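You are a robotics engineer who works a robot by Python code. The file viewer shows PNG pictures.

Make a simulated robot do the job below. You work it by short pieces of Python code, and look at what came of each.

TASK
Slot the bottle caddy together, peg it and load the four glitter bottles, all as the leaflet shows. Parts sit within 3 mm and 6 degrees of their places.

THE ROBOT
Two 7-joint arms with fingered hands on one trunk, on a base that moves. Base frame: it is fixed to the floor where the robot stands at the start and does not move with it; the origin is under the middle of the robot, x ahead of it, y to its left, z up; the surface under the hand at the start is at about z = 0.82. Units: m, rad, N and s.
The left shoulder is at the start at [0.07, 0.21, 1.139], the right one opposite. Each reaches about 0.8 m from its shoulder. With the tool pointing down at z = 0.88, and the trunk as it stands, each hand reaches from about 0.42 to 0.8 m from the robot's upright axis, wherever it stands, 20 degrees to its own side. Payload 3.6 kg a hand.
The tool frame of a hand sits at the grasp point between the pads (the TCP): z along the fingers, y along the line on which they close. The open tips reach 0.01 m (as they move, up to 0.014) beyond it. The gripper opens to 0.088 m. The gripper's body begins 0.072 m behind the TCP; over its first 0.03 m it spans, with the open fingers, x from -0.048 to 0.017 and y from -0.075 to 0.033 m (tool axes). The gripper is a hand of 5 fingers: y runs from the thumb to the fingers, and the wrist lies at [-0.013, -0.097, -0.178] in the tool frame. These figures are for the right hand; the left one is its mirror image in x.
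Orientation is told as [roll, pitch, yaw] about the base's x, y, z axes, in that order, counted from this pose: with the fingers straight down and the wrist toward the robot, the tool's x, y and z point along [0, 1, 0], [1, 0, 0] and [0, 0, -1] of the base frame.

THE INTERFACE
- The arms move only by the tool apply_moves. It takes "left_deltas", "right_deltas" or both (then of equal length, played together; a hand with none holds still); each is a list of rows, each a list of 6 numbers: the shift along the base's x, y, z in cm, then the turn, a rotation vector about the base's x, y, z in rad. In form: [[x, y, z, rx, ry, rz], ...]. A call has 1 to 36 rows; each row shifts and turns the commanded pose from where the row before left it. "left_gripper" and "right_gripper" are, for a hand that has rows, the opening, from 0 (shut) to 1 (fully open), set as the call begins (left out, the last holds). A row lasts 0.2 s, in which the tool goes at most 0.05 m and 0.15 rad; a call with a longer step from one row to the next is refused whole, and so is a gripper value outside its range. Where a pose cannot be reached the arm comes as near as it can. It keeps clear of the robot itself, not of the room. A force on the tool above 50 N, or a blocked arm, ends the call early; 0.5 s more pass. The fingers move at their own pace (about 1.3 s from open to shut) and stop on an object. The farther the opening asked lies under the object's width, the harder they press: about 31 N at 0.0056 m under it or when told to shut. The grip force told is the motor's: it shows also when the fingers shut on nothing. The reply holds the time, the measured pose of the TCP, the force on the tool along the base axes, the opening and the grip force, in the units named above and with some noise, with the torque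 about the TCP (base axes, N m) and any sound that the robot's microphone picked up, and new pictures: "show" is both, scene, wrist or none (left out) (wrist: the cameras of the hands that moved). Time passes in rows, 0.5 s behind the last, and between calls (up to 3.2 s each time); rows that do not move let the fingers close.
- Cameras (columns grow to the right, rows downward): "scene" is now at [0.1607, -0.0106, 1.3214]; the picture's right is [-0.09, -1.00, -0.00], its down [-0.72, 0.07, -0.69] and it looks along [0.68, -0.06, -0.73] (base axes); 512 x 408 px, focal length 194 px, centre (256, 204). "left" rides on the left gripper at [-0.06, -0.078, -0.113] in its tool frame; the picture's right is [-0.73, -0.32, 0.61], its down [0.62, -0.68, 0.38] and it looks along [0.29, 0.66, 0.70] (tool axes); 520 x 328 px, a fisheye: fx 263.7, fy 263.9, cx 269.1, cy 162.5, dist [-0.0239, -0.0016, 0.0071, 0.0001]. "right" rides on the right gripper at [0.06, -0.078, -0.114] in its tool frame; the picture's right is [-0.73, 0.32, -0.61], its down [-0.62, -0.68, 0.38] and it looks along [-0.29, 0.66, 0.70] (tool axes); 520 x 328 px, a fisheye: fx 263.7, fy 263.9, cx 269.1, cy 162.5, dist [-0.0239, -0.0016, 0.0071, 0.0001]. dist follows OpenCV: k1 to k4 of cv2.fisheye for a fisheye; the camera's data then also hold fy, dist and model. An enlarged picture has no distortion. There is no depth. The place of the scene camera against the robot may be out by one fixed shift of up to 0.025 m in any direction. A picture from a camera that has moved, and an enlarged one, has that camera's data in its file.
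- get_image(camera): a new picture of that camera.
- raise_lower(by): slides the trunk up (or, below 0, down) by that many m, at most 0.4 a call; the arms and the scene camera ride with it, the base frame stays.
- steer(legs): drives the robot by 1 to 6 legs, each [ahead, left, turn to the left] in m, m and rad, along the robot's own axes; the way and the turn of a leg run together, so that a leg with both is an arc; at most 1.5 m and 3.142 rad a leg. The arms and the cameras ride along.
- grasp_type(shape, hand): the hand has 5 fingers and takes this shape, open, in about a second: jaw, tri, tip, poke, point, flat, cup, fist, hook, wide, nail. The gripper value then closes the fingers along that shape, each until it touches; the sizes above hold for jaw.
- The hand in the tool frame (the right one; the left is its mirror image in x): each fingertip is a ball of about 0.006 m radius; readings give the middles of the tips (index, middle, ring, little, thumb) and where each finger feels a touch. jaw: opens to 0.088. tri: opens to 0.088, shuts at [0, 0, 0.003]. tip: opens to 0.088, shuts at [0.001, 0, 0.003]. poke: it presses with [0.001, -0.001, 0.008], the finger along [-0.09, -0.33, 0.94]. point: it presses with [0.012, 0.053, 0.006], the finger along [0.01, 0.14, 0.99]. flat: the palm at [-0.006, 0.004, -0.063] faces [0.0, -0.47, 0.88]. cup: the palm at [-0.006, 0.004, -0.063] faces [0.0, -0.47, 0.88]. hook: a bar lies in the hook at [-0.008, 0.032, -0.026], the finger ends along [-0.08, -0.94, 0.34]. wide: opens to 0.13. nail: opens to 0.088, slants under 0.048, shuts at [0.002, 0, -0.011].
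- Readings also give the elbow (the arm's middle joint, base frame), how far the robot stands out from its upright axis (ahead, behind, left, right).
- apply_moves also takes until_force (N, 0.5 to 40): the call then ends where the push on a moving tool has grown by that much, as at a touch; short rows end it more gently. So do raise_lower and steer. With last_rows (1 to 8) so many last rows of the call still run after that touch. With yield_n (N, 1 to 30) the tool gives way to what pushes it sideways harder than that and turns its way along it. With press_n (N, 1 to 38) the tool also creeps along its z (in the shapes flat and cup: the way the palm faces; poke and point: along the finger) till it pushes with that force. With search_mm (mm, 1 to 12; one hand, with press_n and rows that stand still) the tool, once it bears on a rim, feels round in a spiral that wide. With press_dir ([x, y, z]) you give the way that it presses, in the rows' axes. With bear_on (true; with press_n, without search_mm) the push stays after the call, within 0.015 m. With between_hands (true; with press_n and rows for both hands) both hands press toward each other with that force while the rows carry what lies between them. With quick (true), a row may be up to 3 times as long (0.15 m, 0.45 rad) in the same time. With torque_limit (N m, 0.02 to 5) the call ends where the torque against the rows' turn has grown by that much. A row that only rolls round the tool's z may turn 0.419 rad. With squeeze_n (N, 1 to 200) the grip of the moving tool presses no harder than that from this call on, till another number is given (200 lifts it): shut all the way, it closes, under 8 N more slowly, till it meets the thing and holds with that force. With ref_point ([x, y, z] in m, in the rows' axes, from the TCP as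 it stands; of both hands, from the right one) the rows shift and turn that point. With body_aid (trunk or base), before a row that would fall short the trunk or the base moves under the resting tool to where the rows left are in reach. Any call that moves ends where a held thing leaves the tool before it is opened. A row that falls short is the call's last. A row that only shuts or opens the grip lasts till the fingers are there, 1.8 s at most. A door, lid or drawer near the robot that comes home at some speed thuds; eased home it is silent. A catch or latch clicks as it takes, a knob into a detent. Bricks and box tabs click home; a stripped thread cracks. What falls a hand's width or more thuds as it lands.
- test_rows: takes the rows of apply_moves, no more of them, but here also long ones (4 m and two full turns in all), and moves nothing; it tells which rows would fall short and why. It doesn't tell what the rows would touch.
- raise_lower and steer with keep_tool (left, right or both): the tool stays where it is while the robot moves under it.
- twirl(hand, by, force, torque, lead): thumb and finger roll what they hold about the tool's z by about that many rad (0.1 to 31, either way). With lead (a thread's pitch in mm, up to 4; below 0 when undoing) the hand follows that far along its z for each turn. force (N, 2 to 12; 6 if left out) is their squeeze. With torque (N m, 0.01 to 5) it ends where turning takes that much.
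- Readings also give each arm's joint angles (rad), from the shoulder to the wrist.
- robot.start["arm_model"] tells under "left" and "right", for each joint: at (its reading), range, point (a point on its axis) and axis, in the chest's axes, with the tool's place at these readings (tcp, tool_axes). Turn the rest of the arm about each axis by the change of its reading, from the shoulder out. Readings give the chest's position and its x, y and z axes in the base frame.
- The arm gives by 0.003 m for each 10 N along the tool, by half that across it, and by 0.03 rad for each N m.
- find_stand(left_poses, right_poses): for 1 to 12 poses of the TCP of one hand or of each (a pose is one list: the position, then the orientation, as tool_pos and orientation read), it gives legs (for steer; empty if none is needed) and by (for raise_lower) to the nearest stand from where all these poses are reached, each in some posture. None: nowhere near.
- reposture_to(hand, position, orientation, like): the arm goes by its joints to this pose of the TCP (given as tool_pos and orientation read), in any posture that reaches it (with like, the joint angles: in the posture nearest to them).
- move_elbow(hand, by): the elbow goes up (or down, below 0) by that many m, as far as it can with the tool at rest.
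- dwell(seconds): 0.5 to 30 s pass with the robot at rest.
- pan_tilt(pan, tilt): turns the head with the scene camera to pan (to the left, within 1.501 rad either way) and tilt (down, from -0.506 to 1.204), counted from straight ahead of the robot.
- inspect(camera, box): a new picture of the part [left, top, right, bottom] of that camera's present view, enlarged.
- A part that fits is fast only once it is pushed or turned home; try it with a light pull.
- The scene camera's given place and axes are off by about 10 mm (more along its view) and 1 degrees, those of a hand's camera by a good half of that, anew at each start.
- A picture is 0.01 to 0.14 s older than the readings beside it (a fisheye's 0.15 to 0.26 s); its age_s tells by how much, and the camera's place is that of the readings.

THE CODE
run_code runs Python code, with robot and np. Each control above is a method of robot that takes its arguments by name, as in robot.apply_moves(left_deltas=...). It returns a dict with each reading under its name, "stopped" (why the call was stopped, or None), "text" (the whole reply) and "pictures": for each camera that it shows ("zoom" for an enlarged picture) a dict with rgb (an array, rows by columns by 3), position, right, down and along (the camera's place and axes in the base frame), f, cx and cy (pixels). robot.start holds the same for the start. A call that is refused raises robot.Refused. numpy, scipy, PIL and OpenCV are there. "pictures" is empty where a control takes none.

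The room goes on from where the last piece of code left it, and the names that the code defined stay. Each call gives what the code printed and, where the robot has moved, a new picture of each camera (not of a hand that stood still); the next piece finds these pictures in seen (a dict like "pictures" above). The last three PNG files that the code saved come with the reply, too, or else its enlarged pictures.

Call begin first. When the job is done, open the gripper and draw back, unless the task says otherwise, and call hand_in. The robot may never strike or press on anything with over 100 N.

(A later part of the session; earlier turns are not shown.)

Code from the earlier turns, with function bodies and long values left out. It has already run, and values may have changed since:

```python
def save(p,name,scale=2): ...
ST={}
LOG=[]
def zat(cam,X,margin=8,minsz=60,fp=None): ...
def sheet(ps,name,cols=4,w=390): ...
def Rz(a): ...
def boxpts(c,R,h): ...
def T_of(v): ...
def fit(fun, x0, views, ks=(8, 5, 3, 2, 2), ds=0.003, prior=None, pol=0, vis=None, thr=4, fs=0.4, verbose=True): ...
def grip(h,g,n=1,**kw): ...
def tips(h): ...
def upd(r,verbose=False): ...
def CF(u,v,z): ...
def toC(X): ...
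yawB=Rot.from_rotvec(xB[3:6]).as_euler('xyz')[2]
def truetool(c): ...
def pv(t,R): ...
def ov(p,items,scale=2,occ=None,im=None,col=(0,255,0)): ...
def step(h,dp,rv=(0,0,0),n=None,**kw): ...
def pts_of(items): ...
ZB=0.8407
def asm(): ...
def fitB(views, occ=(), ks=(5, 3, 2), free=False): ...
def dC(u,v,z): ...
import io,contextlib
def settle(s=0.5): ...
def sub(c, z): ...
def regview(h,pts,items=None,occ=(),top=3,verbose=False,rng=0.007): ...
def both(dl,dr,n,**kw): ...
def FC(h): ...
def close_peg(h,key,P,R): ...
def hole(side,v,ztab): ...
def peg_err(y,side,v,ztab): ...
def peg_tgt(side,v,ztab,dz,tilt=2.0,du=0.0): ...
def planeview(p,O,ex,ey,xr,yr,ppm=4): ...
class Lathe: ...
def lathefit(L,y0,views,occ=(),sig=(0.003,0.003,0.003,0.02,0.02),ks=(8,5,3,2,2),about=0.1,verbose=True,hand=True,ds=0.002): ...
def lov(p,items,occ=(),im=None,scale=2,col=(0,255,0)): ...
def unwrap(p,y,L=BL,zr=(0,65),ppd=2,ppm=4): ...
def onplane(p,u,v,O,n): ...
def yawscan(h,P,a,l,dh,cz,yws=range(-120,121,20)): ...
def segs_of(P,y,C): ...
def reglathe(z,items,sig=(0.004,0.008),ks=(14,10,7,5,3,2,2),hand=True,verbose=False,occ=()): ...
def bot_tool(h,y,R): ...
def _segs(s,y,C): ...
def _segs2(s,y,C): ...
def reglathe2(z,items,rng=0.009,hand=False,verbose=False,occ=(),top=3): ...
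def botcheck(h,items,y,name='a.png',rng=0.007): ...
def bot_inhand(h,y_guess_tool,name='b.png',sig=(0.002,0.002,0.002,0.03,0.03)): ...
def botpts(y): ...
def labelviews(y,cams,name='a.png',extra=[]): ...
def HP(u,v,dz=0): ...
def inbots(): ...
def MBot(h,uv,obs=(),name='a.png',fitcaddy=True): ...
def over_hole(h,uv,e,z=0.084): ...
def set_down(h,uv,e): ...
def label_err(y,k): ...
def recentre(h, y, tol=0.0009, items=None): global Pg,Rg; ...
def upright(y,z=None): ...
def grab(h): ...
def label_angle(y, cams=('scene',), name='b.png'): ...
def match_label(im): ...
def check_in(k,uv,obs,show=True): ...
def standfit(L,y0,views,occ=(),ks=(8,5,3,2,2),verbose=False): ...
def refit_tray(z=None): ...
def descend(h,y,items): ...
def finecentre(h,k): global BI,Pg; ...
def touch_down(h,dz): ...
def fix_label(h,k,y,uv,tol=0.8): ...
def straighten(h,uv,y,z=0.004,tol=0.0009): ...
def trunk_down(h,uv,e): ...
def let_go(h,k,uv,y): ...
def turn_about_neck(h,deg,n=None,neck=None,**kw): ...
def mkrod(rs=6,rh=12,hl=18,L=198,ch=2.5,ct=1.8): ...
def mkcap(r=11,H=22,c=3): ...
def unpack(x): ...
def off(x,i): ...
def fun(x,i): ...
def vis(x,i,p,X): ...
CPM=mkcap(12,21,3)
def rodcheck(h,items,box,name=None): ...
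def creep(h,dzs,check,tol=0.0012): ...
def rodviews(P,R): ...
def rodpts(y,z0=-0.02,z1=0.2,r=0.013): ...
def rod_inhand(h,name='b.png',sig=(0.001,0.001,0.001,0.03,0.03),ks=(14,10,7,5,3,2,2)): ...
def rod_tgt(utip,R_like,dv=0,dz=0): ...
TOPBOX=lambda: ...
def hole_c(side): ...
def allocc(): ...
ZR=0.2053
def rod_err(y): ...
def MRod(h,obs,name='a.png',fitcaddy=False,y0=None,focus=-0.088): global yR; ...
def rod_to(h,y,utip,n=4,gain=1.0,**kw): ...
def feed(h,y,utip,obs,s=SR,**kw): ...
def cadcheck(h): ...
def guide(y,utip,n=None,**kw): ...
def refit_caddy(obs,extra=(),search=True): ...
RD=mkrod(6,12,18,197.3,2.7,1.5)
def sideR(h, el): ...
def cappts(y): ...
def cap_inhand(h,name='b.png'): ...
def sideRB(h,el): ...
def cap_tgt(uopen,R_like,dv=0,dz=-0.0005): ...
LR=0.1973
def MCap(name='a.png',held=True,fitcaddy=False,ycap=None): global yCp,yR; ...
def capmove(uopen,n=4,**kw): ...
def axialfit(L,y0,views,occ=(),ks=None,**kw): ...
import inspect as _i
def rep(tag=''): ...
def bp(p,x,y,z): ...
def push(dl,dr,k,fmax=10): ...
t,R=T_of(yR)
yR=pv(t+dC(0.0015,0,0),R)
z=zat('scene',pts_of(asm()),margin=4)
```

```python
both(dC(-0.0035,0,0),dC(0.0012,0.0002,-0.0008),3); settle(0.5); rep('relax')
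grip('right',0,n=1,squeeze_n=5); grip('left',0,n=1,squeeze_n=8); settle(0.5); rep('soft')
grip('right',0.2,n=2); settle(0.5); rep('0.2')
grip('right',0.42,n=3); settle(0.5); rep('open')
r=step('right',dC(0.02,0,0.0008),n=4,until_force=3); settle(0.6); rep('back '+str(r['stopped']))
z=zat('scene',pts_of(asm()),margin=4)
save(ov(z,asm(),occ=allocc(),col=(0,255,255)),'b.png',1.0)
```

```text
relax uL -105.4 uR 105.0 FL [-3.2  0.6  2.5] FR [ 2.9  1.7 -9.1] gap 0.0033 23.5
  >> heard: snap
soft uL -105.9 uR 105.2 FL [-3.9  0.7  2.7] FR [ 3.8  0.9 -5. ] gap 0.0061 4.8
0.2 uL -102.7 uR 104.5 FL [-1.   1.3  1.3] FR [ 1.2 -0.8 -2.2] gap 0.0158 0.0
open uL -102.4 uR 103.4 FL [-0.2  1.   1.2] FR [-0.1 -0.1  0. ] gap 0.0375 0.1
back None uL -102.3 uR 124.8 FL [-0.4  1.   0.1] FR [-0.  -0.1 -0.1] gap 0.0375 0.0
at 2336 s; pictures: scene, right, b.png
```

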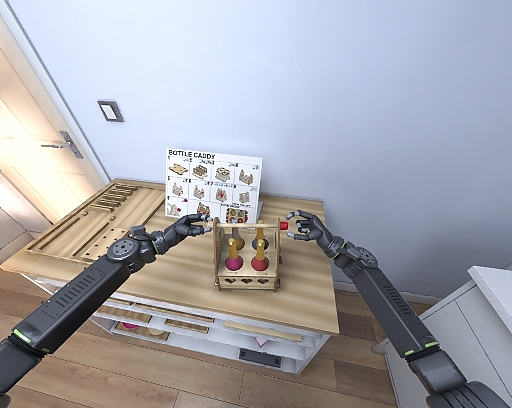

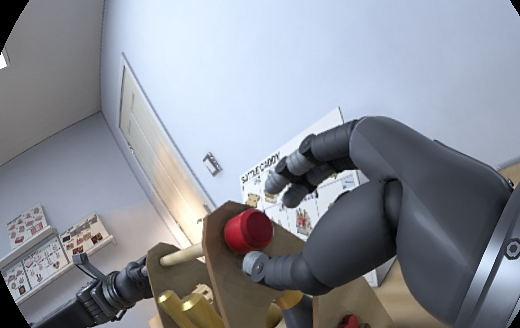

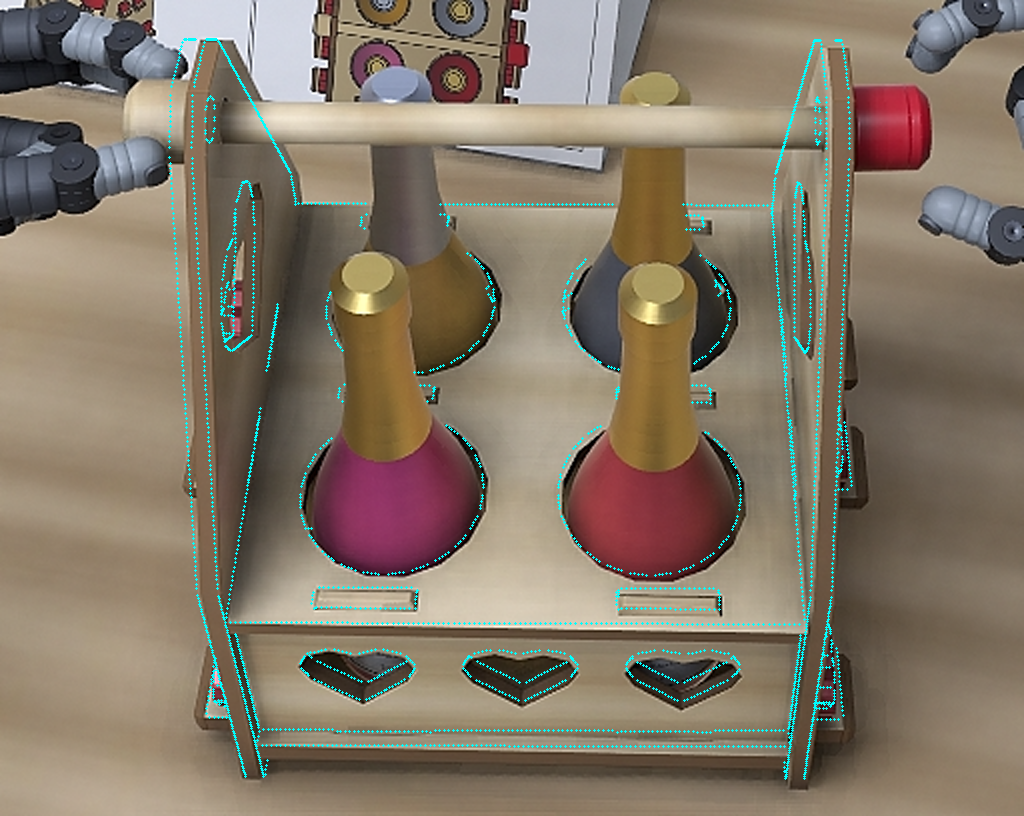

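```python
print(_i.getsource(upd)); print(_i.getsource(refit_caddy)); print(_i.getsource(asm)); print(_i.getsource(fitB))
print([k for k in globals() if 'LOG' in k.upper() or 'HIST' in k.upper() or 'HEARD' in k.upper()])
hb=boxpts(CF(-0.100,0,ZB+ZR),Rz(yawB),[0.025,0.016,0.016]); tb=boxpts(CF(0.105,0,ZB+ZR),Rz(yawB),[0.025,0.016,0.016])
Z=[zat('scene',hb,margin=1,minsz=36),zat('scene',tb,margin=1,minsz=36),zat('left',hb,margin=1,minsz=36),zat('right',tb,margin=1,minsz=36)]
sheet([z['rgb'] for z in Z],'a.png',2,640)
```

```text
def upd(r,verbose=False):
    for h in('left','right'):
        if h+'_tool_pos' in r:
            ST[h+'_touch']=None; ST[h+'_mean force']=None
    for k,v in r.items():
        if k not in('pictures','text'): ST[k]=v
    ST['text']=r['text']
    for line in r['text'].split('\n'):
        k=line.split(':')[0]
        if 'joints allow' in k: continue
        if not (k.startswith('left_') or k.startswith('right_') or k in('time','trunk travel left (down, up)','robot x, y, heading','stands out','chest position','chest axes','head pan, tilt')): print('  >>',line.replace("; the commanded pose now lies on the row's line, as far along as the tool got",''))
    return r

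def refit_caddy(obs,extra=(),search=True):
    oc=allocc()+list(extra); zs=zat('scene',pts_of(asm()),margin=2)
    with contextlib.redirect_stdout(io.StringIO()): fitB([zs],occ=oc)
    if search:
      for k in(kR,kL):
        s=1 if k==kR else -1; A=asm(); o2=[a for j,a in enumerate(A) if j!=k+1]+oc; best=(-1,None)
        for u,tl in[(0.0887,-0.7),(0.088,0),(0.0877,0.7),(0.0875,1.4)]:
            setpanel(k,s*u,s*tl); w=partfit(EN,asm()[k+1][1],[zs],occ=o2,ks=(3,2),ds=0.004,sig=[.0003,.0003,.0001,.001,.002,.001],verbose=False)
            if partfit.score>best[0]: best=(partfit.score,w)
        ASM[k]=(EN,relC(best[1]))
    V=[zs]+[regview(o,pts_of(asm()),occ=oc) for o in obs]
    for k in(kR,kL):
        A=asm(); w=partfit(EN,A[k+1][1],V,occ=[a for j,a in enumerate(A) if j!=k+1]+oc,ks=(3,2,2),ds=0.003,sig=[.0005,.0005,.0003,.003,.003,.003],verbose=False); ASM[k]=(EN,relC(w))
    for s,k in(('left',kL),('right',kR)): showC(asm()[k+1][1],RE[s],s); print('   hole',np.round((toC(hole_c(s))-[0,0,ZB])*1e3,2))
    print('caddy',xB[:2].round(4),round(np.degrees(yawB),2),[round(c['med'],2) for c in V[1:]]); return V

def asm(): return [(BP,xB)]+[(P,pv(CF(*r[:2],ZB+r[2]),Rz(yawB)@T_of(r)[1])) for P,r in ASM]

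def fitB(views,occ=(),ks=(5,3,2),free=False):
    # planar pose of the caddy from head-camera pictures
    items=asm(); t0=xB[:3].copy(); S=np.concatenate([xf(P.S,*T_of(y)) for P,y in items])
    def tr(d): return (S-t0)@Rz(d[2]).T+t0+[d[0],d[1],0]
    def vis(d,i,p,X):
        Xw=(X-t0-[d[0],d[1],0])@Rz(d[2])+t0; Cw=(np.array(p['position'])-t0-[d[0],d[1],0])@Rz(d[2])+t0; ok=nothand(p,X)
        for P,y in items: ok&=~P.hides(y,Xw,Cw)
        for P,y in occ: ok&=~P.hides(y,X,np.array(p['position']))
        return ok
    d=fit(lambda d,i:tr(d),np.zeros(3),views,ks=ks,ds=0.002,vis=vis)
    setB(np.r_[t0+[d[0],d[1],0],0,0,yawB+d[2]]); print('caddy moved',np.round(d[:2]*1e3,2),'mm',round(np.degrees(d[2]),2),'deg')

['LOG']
at 2336 s; pictures: a.png
```

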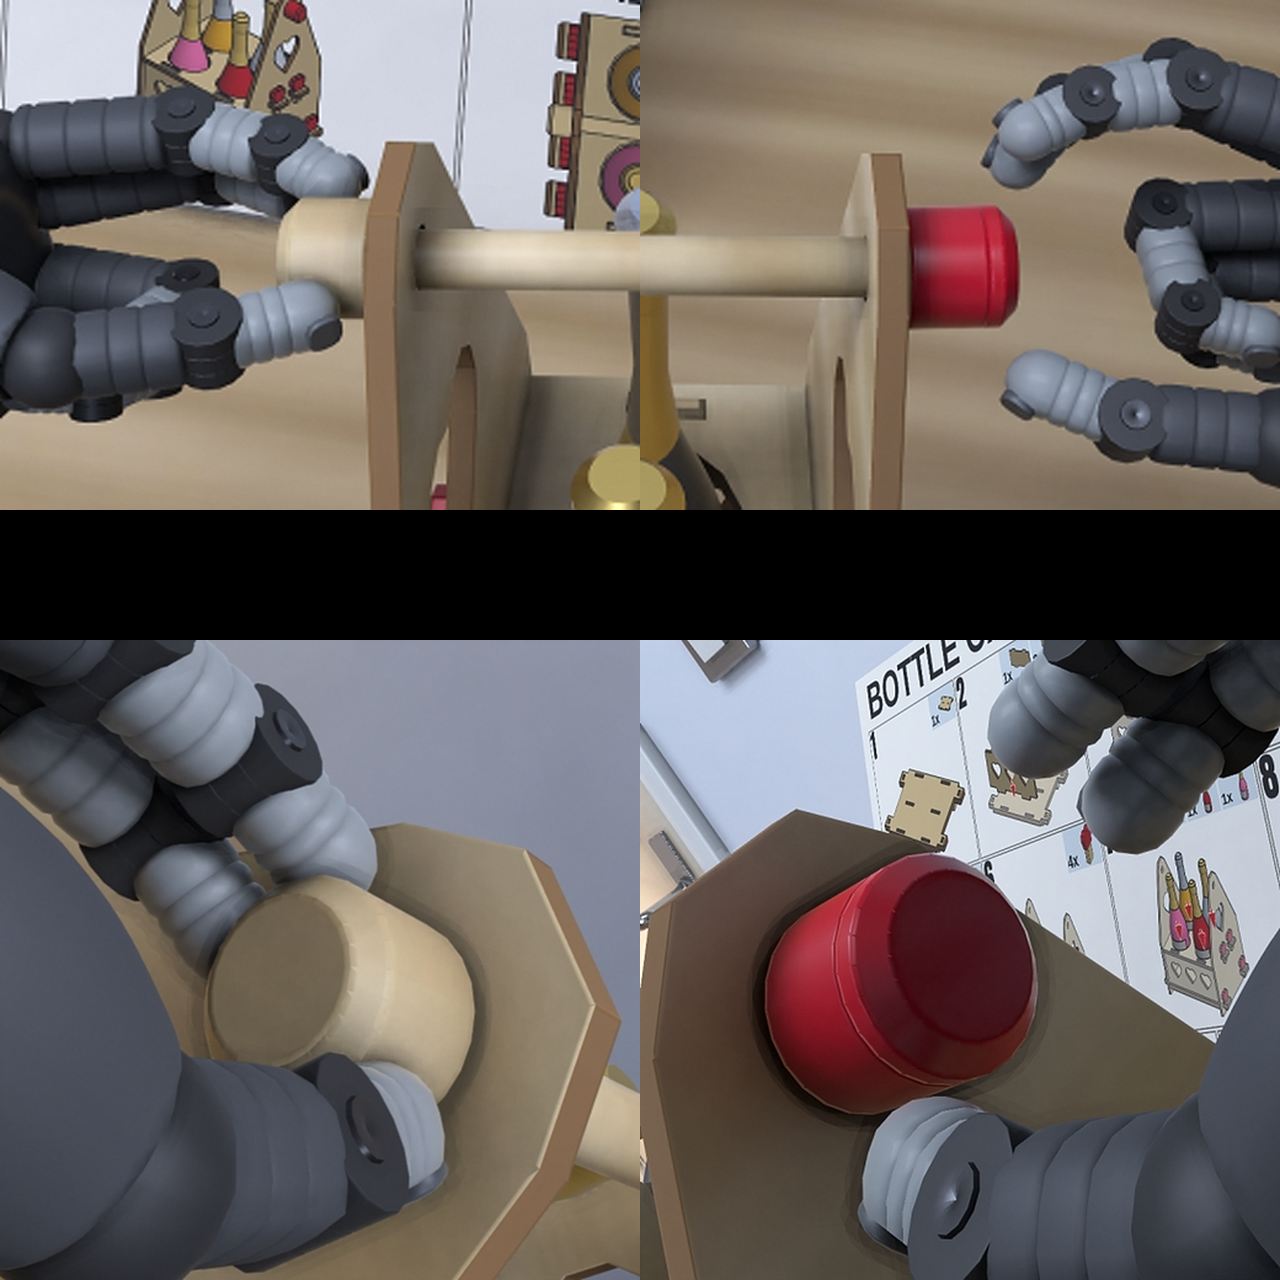

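```python
print(type(LOG),len(LOG), str(LOG)[-300:])
t,R=T_of(yR); yR=pv(t+dC(0.0035,0,0),R)
t,R=T_of(yR); yCp=cap_tgt(0.097,T_of(yCp)[1],-0.001,0) if False else yCp
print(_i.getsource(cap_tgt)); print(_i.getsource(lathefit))
V=refit_caddy(['left','right'],[(RD,yR),(CPM,yCp)])
```

```text
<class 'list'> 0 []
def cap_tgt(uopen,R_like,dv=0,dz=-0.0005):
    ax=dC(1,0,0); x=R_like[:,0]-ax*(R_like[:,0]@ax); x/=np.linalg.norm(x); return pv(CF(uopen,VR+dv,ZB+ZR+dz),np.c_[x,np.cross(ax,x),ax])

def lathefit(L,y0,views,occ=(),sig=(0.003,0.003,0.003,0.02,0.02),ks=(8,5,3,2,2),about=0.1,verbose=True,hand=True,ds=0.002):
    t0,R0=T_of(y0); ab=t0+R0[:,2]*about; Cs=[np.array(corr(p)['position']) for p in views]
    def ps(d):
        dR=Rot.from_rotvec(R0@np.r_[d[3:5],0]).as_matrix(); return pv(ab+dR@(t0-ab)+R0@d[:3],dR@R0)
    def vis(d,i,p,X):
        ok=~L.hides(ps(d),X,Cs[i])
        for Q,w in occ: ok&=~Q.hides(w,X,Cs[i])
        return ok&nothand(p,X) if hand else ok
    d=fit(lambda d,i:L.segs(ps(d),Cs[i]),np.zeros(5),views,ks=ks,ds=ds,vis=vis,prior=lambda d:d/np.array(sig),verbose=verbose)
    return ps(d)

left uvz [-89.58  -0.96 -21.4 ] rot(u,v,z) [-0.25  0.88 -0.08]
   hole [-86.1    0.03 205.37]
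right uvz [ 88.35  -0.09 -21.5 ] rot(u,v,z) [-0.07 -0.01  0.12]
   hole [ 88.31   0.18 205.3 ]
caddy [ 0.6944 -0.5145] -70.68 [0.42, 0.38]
at 2336 s; pictures: 4911_zoom.png, 4913_zoom.png, 4915_zoom.png
```

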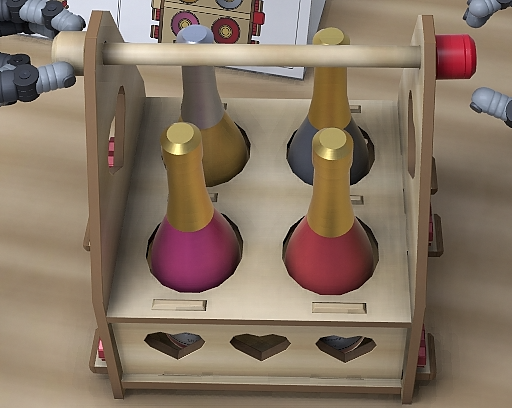

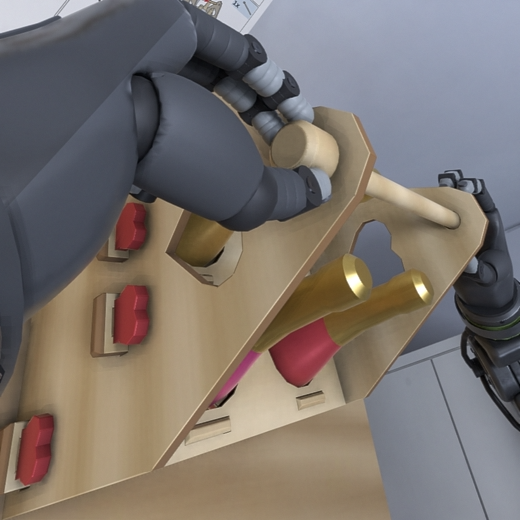

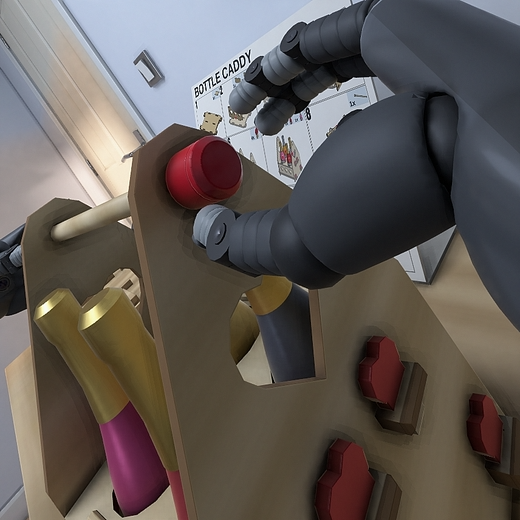

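```python
def ends(name='a.png',cams=('left','right'),uh=None,uc=None):
    global yR,yCp
    oc=allocc()
    C={o:regview(o,TOPBOX(),occ=oc+[(RD,yR),(CPM,yCp)]) for o in cams}
    hb=boxpts(CF(-0.100,0,ZB+ZR),Rz(yawB),[0.025,0.016,0.016]); tb=boxpts(CF(0.105,0,ZB+ZR),Rz(yawB),[0.025,0.016,0.016])
    Vh=[zat('scene',hb,margin=1,minsz=36)]+([sub(C['left'],zat('left',hb,margin=1,minsz=36))] if 'left' in C else [])
    Vt=[zat('scene',tb,margin=1,minsz=36)]+([sub(C['right'],zat('right',tb,margin=1,minsz=36))] if 'right' in C else [])
    out=[]
    for L,Vs,us,y in((RD,Vh,uh or(-0.098,-0.096,-0.094,-0.092,-0.090),yR),(CPM,Vt,uc or(0.090,0.092,0.094,0.096,0.098),yCp)):
        res=[]
        for u in us:
            y0=cap_tgt(u,T_of(y)[1],0,-0.0003)
            with contextlib.redirect_stdout(io.StringIO()):
                w=lathefit(L,y0,Vs,occ=asm()+oc,sig=(0.0005,0.0005,0.002,0.004,0.004),ks=(8,5,3,2,2),about=0.0 if L is RD else 0.011,ds=0.001,verbose=False)
            s,M=fit.last; n=sum(len(m[1]) for m in M); r=abs(s.fun[:n]); res.append((int((r<0.6).sum()),n,round(toC(T_of(w)[0])[0]*1e3,1),w))
        print('rod' if L is RD else 'cap',[x[:3] for x in res]); out.append(max(res,key=lambda x:x[0])[3])
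    yR,yCp=out; uh_=toC(T_of(yR)[0]); uc_=toC(T_of(yCp)[0])
    print('head',np.round((uh_-[0,0,ZB])*1e3,1),'cap',np.round((uc_-[0,0,ZB])*1e3,1),'span %.1f'%((uc_-uh_)[0]*1e3),'on %.1f'%((LR-(uc_-uh_)[0])*1e3),'cap axis',np.degrees(T_of(yCp)[1][:,2]@Rz(yawB))[1:].round(1))
    ends.C=C
    if name: sheet([lov(p,[(RD,yR),(CPM,yCp)],occ=asm()+oc,im=ov(p,asm(),occ=[(RD,yR),(CPM,yCp)]+oc,col=(0,255,255))) for p in Vh+Vt],name,2,640)
ends()
```

```text
rod [(94, 165, np.float64(-96.9)), (111, 156, np.float64(-95.7)), (150, 213, np.float64(-93.0)), (154, 244, np.float64(-91.1)), (138, 234, np.float64(-91.4))]
cap [(102, 159, np.float64(90.6)), (130, 223, np.float64(93.3)), (181, 302, np.float64(93.2)), (102, 195, np.float64(95.2)), (77, 166, np.float64(96.6))]
head [-91.1  -0.3 205.1] cap [ 93.2   0.8 205.1] span 184.4 on 12.9 cap axis [0.7 2. ]
at 2336 s; pictures: a.png
```

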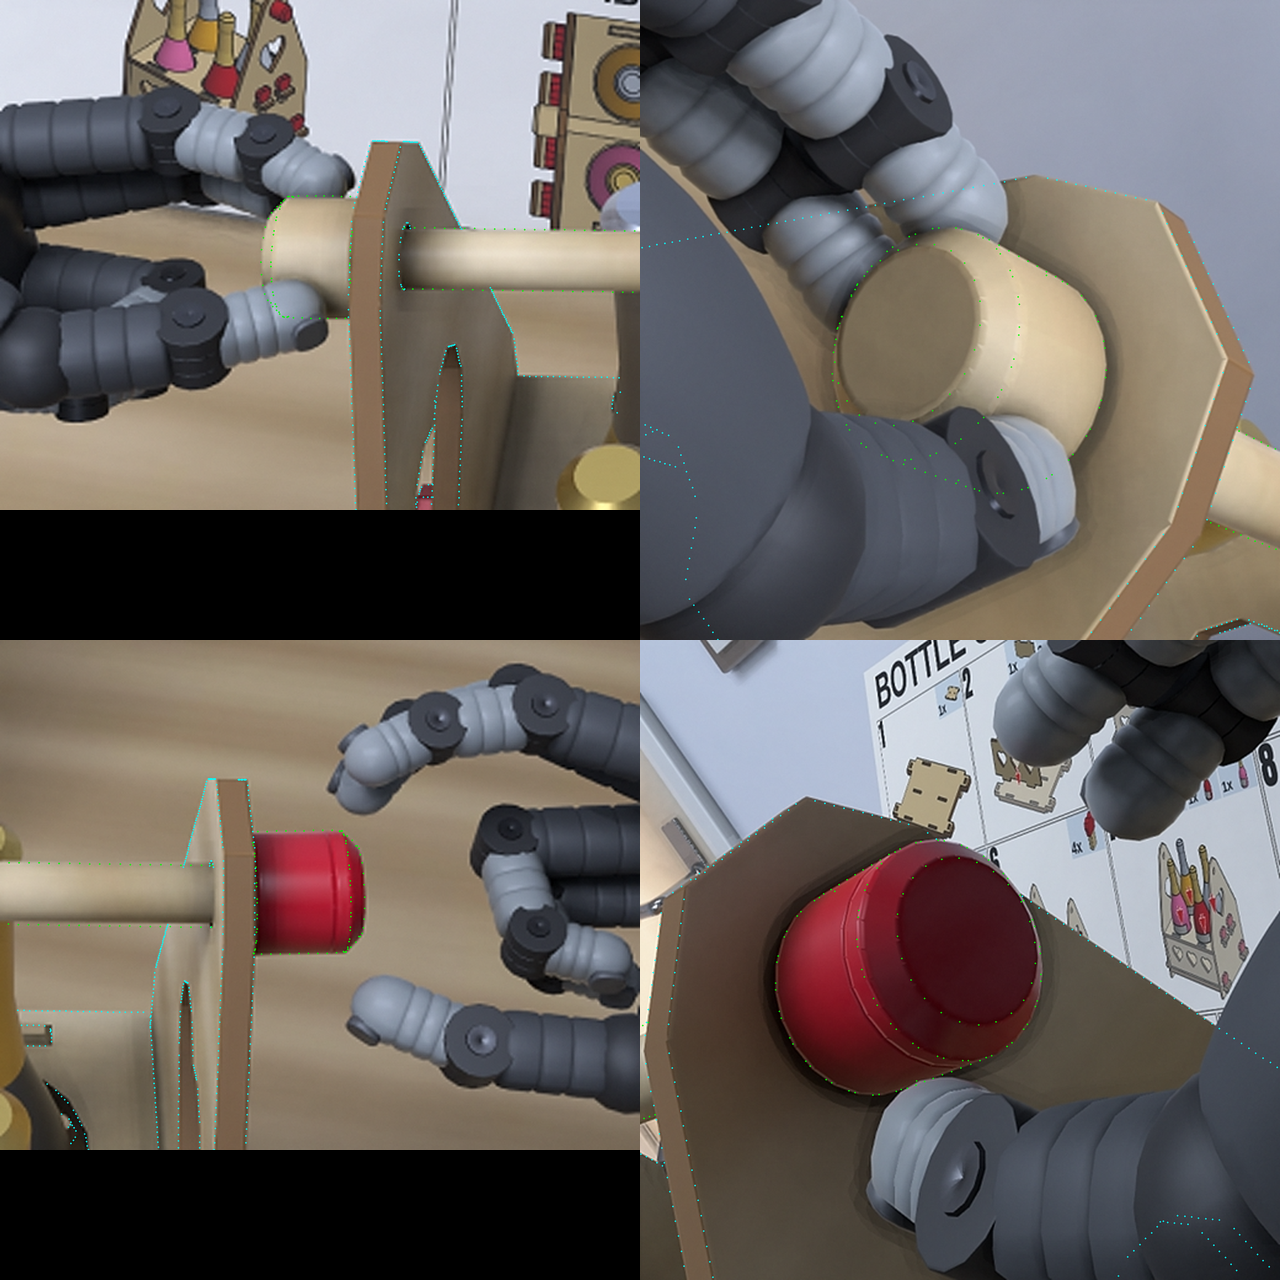

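```python
def centre_on_cap(zoff=0.017,extra=0.0):
    P,R=truetool(ends.C['right']); t,Rc=T_of(yCp); rel=R.T@(t-P); print('cap face in tool',np.round(rel*1e3,1),'axis',np.degrees(R.T@Rc[:,2])[:2].round(1))
    return R@(rel-np.array([-0.0003,-0.0021,zoff+extra]))
d=centre_on_cap(); print(np.round(d@Rz(yawB)*1e3,1))
dl=d-dC(1,0,0)*(d@dC(1,0,0))
step('right',dl,n=2); r=step('right',d-dl,n=6,until_force=2); settle(0.6); rep(str(r['stopped']))
ends(uh=(-0.091,),uc=(0.093,)); d=centre_on_cap(); print(np.round(d@Rz(yawB)*1e3,1))
```

```text
cap face in tool [ 2.8 -4.6 31.1] axis [2.7 1.8]
[-14.   -3.5   2.2]
None uL -104.0 uR 107.6 FL [-0.   0.6  0.2] FR [-0.2  0.1 -0. ] gap 0.0375 0.0
rod [(154, 239, np.float64(-91.1))]
cap [(198, 315, np.float64(93.2))]
head [-91.1  -0.2 205. ] cap [ 93.2   1.  205. ] span 184.3 on 13.0 cap axis [0.3 2. ]
cap face in tool [-0.6 -2.2 16.7] axis [2.8 1.6]
[ 0.3  0.  -0.3]
at 2339 s; pictures: scene, right, a.png
```

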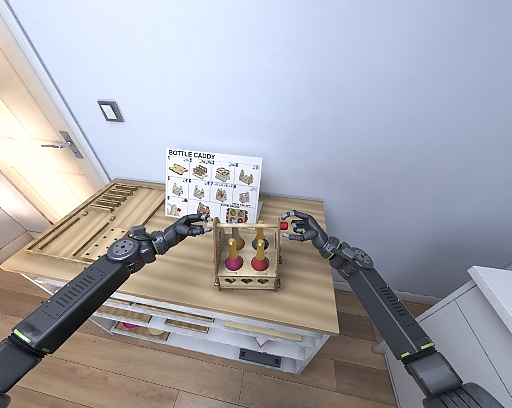

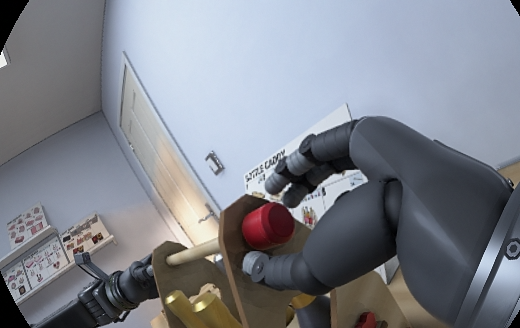

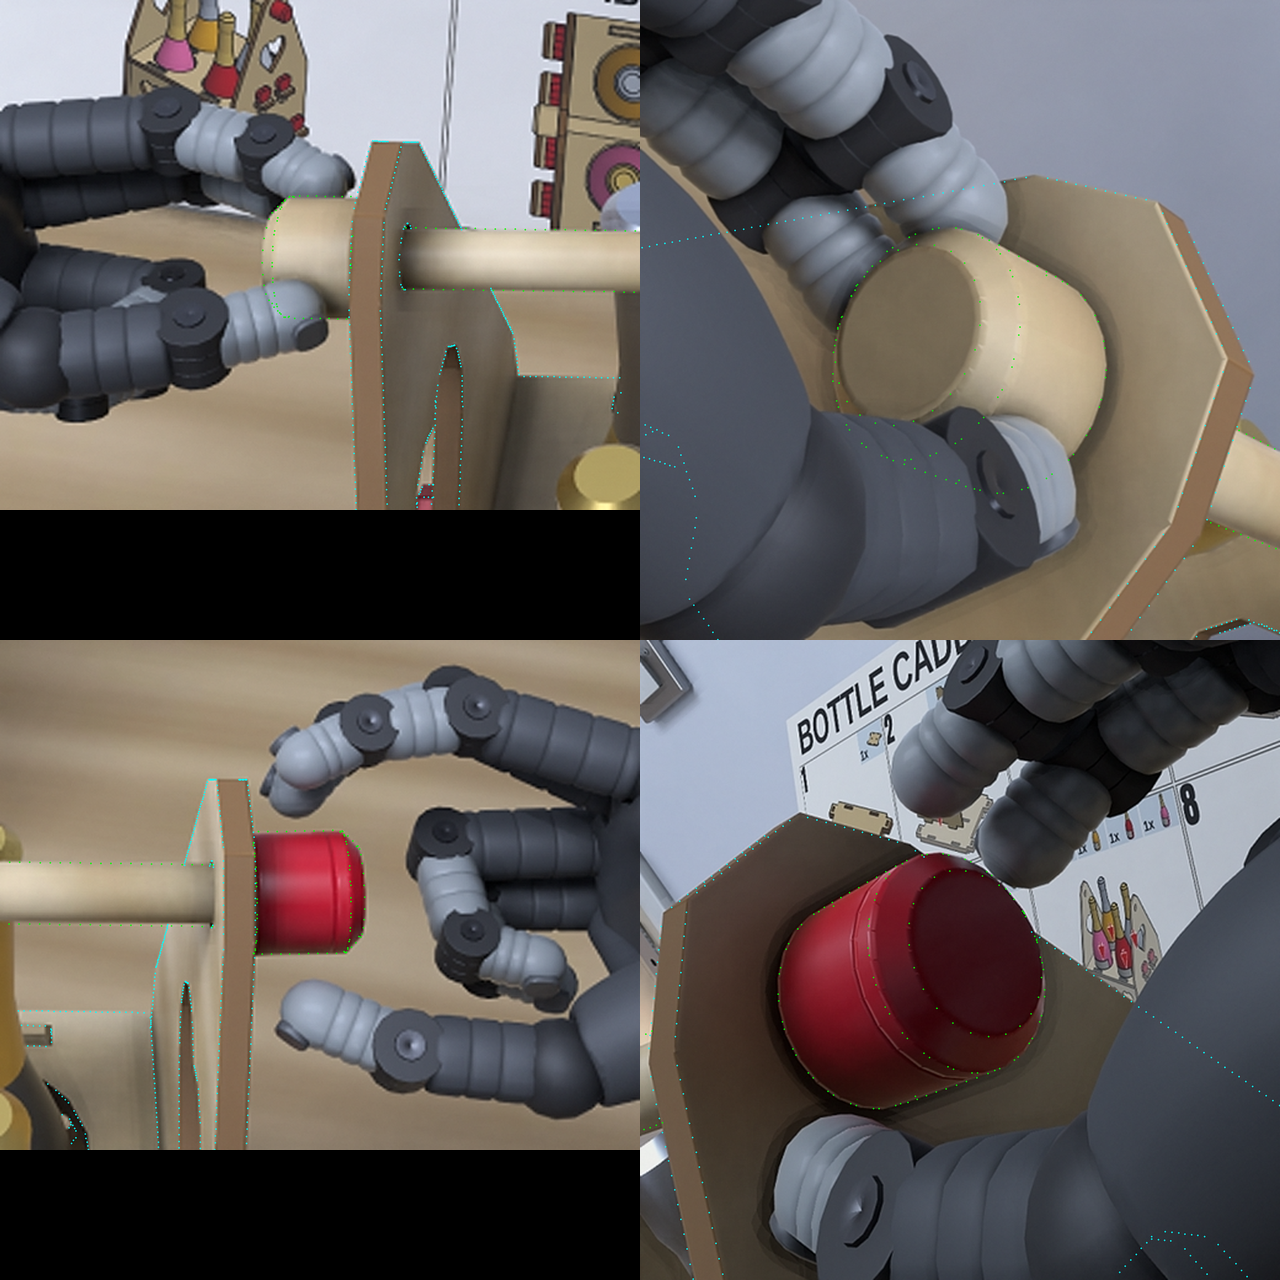

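```python
step('right',dC(0.0008,0,0),n=1)
grip('right',0.30,n=2); grip('right',0,n=1,squeeze_n=6); settle(0.6); rep('closed'); print(tips('right')[[0,1,4]])
grip('right',0,n=1,squeeze_n=10); grip('left',0,n=1,squeeze_n=10); settle(0.5); rep('10N')
def push(dl,dr,k,fmax=10,flat=3):
    for i in range(k):
        r=both(dC(dl,0,0),dC(-dr,0,0),2); s=r['stopped']
        settle(0.5); rep(str(i)+' '+str(s)); a,b=FC('left'),FC('right')
        if s or max(abs(a[0]),abs(b[0]))>fmax or abs(a[0]+b[0])>2.5 or max(abs(a[1:]).max(),abs(b[1:]).max())>flat: return i+1
    return k
if max(abs(FC('right')[1:]).max(),abs(FC('left')[1:]).max())<2.5:
    n_=push(-0.0008,-0.0005,4,fmax=3.5)
ends(uh=(-0.0915,),uc=(0.093,))
```

```text
closed uL -103.9 uR 108.7 FL [0.2 1.  0.3] FR [-0.7 -0.3  0.2] gap 0.0167 6.3
[[ 0.0072  0.0149  0.0032]
 [-0.0061  0.0153  0.0033]
 [ 0.0009 -0.0155  0.0019]]
10N uL -103.8 uR 108.5 FL [0.9 0.7 0.8] FR [-1.1 -1.3 -0.2] gap 0.0167 9.9
0 None uL -104.4 uR 108.3 FL [1.8 0.5 1.8] FR [-2.2 -0.6 -0.4] gap 0.0167 10.2
1 None uL -104.5 uR 108.7 FL [3.4 0.6 1.7] FR [-3.4 -2.2  0.2] gap 0.0168 9.9
2 None uL -106.3 uR 108.3 FL [4.6 0.9 2.6] FR [-4.3 -2.2 -0. ] gap 0.0168 10.3
rod [(153, 240, np.float64(-91.9))]
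cap [(125, 208, np.float64(92.6))]
head [-91.9  -0.5 205.2] cap [ 92.6   1.2 205.3] span 184.5 on 12.8 cap axis [1.1 1.7]
at 2348 s; pictures: scene, right, a.png
```

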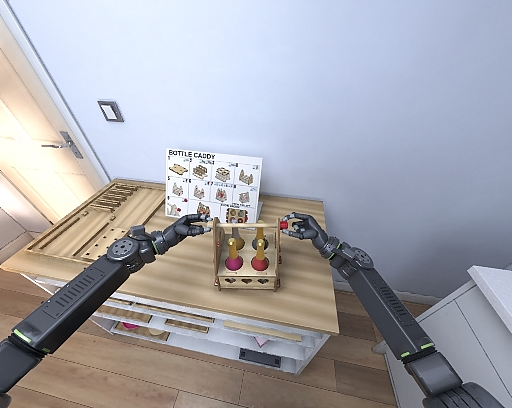

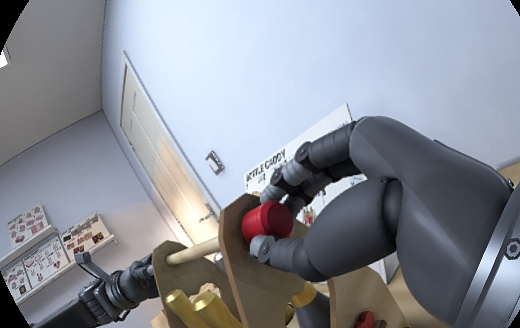

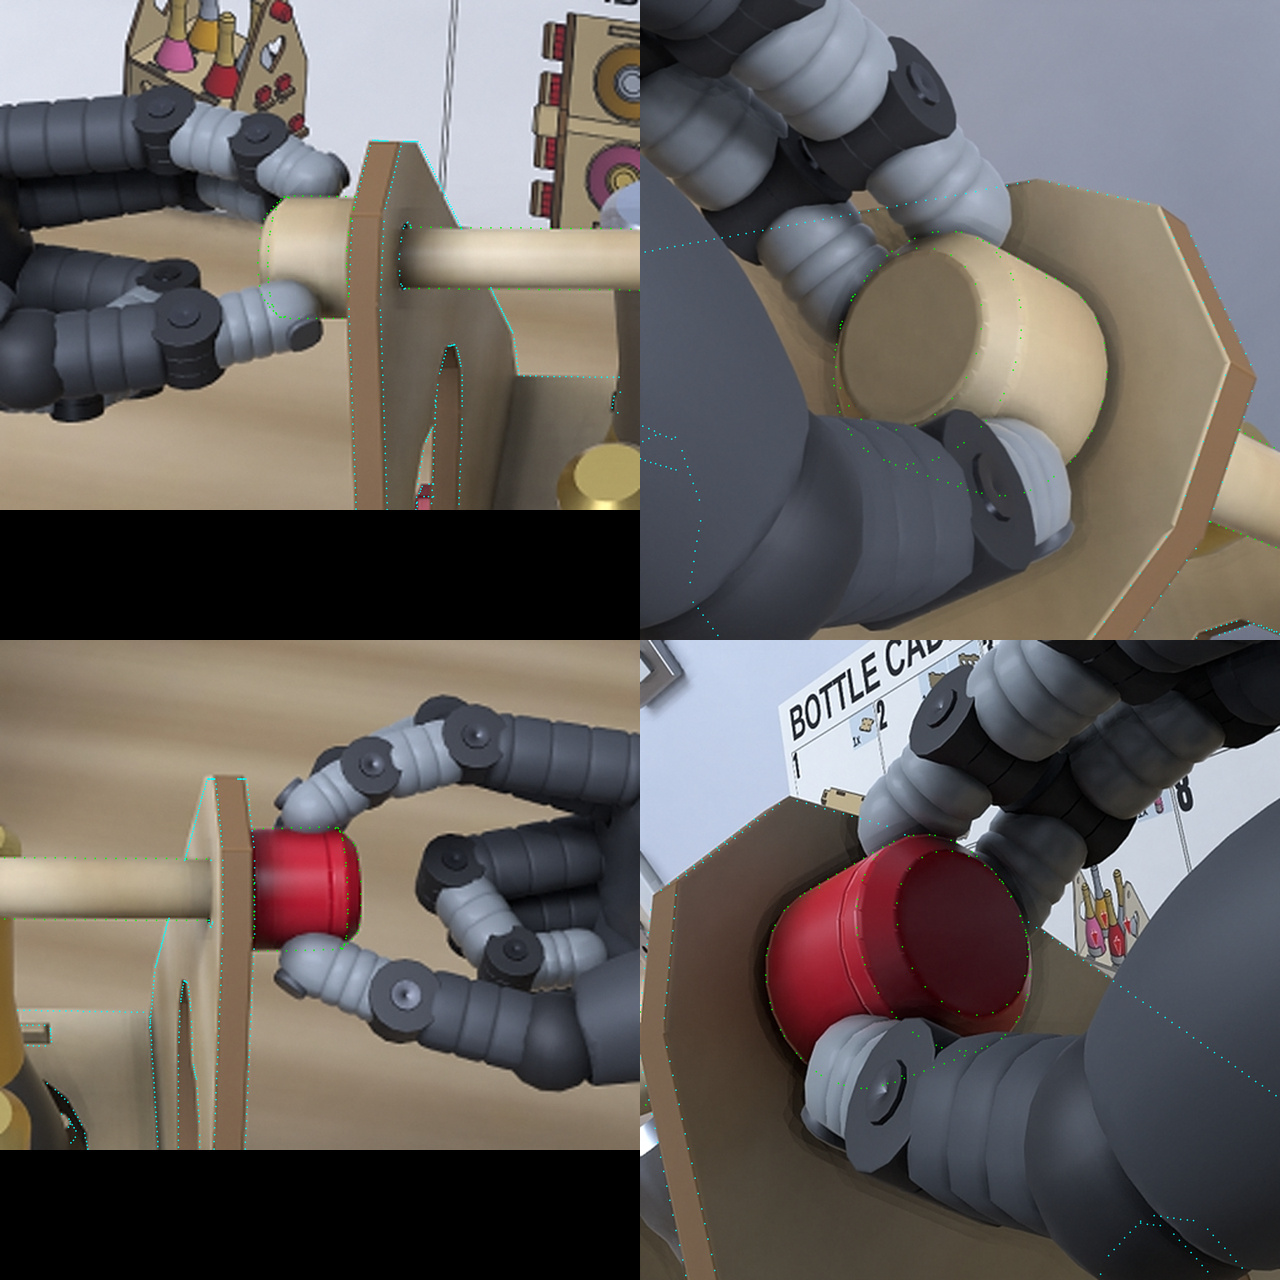

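```python
both(dC(0.0015,0.0001,0.0003),dC(-0.0013,-0.0003,0),2); settle(0.5); rep('zero')
grip('right',0,n=1,squeeze_n=13); grip('left',0,n=1,squeeze_n=13); settle(0.5); rep('13N')
n_=push(0.0007,0.0007,7,fmax=6.5)
print(n_)
ends(uh=(-0.0915,),uc=(0.093,0.092))
```

```text
zero uL -105.7 uR 108.3 FL [2.6 0.6 1.9] FR [-2.3 -2.   0. ] gap 0.0167 10.1
13N uL -105.7 uR 108.5 FL [1.6 0.6 2.8] FR [-2.  -1.4  0.5] gap 0.0161 12.9
0 None uL -105.9 uR 108.0 FL [1.4 0.2 2.6] FR [-1.  -1.  -0.1] gap 0.0161 12.4
1 None uL -103.7 uR 108.2 FL [-0.5  0.7  0.9] FR [ 0.1 -1.   0.1] gap 0.0161 13.5
2 None uL -103.4 uR 108.0 FL [-1.7  0.4  1.6] FR [ 1.7 -0.8  0. ] gap 0.0161 13.1
3 None uL -103.5 uR 107.6 FL [-2.4 -0.1  0.7] FR [ 2.3 -0.7 -0. ] gap 0.0162 12.8
4 None uL -103.2 uR 108.5 FL [-4.   0.2  1.1] FR [ 3.6 -0.8  0.2] gap 0.0162 13.0
5 None uL -103.5 uR 108.0 FL [-4.9 -0.   1.1] FR [ 4.5 -1.4  0.2] gap 0.0162 13.3
6 None uL -103.5 uR 108.2 FL [-5.9  1.   1.1] FR [ 5.5 -1.2  0.1] gap 0.0164 12.8
7
rod [(143, 256, np.float64(-91.6))]
cap [(134, 213, np.float64(92.7)), (133, 214, np.float64(92.7))]
head [-91.6  -0.5 205.2] cap [ 92.7   1.2 205.4] span 184.3 on 13.0 cap axis [0.7 1.6]
at 2359 s; pictures: scene, a.png
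```

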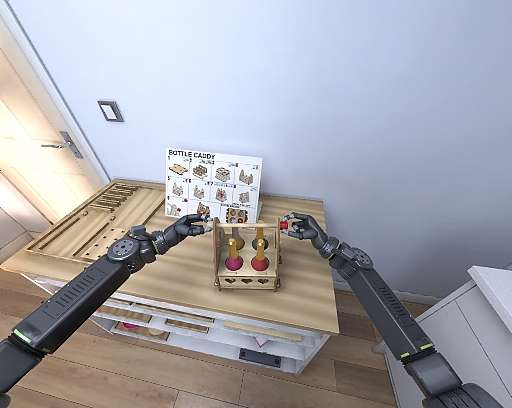

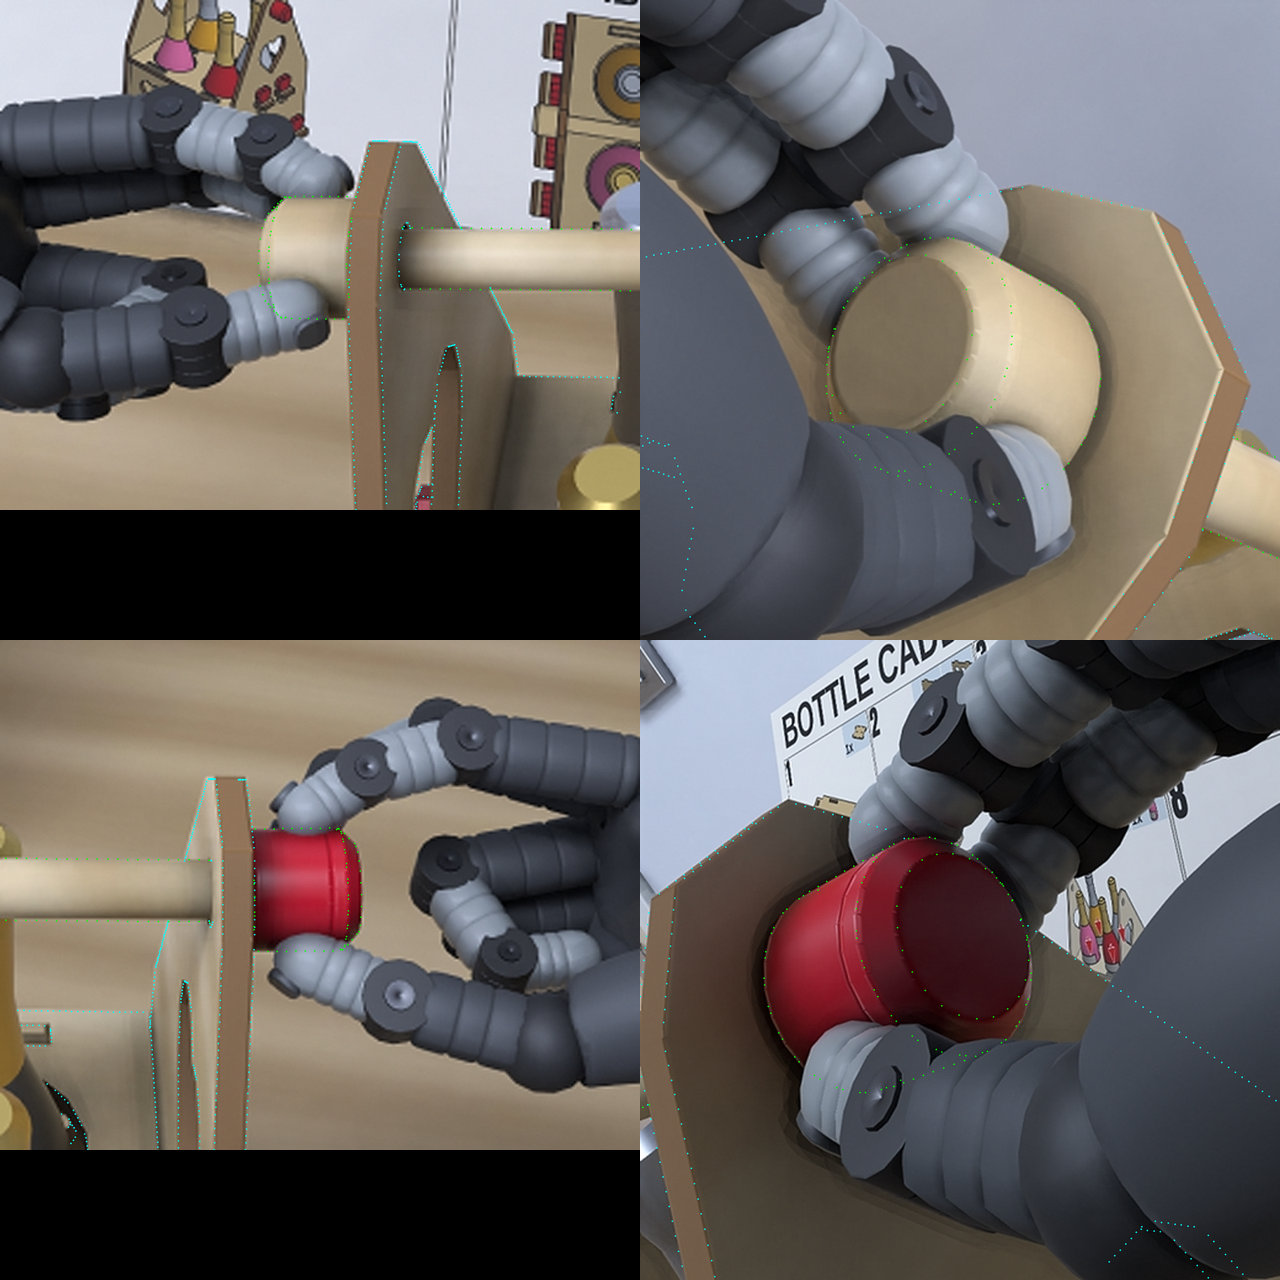

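```python
n_=push(0.0007,0.0008,5,fmax=9.5)
print(n_); print(tips('left')[[0,1,4]],tips('right')[[0,1,4]])
ends(uh=(-0.0915,),uc=(0.093,0.091))
```

```text
0 None uL -103.1 uR 108.1 FL [-7.4  2.   3. ] FR [ 7.5 -1.3  0.3] gap 0.0167 13.3
1 None uL -102.1 uR 107.9 FL [-8.1 -0.4  1. ] FR [ 8.3 -1.5  0.1] gap 0.0167 12.4
2 None uL -102.0 uR 105.2 FL [-8.2  0.8  2.5] FR [ 8.  -1.4  0. ] gap 0.0167 12.2
3 None uL -102.9 uR 105.4 FL [-9.9  0.5  1.5] FR [ 9.7 -1.9  0.3] gap 0.0168 12.8
4
[[-0.0067  0.0144  0.0024]
 [ 0.0065  0.0133  0.0037]
 [-0.0006 -0.0146  0.0032]] [[ 0.0074  0.0135  0.0032]
 [-0.0083  0.013   0.0019]
 [ 0.0004 -0.0136  0.0029]]
rod [(138, 224, np.float64(-90.6))]
cap [(101, 162, np.float64(92.4)), (118, 193, np.float64(91.4))]
head [-90.6   0.1 204.7] cap [ 91.4   0.9 205.6] span 182.0 on 15.3 cap axis [0.2 0.7]
at 2363 s; pictures: scene, a.png
```

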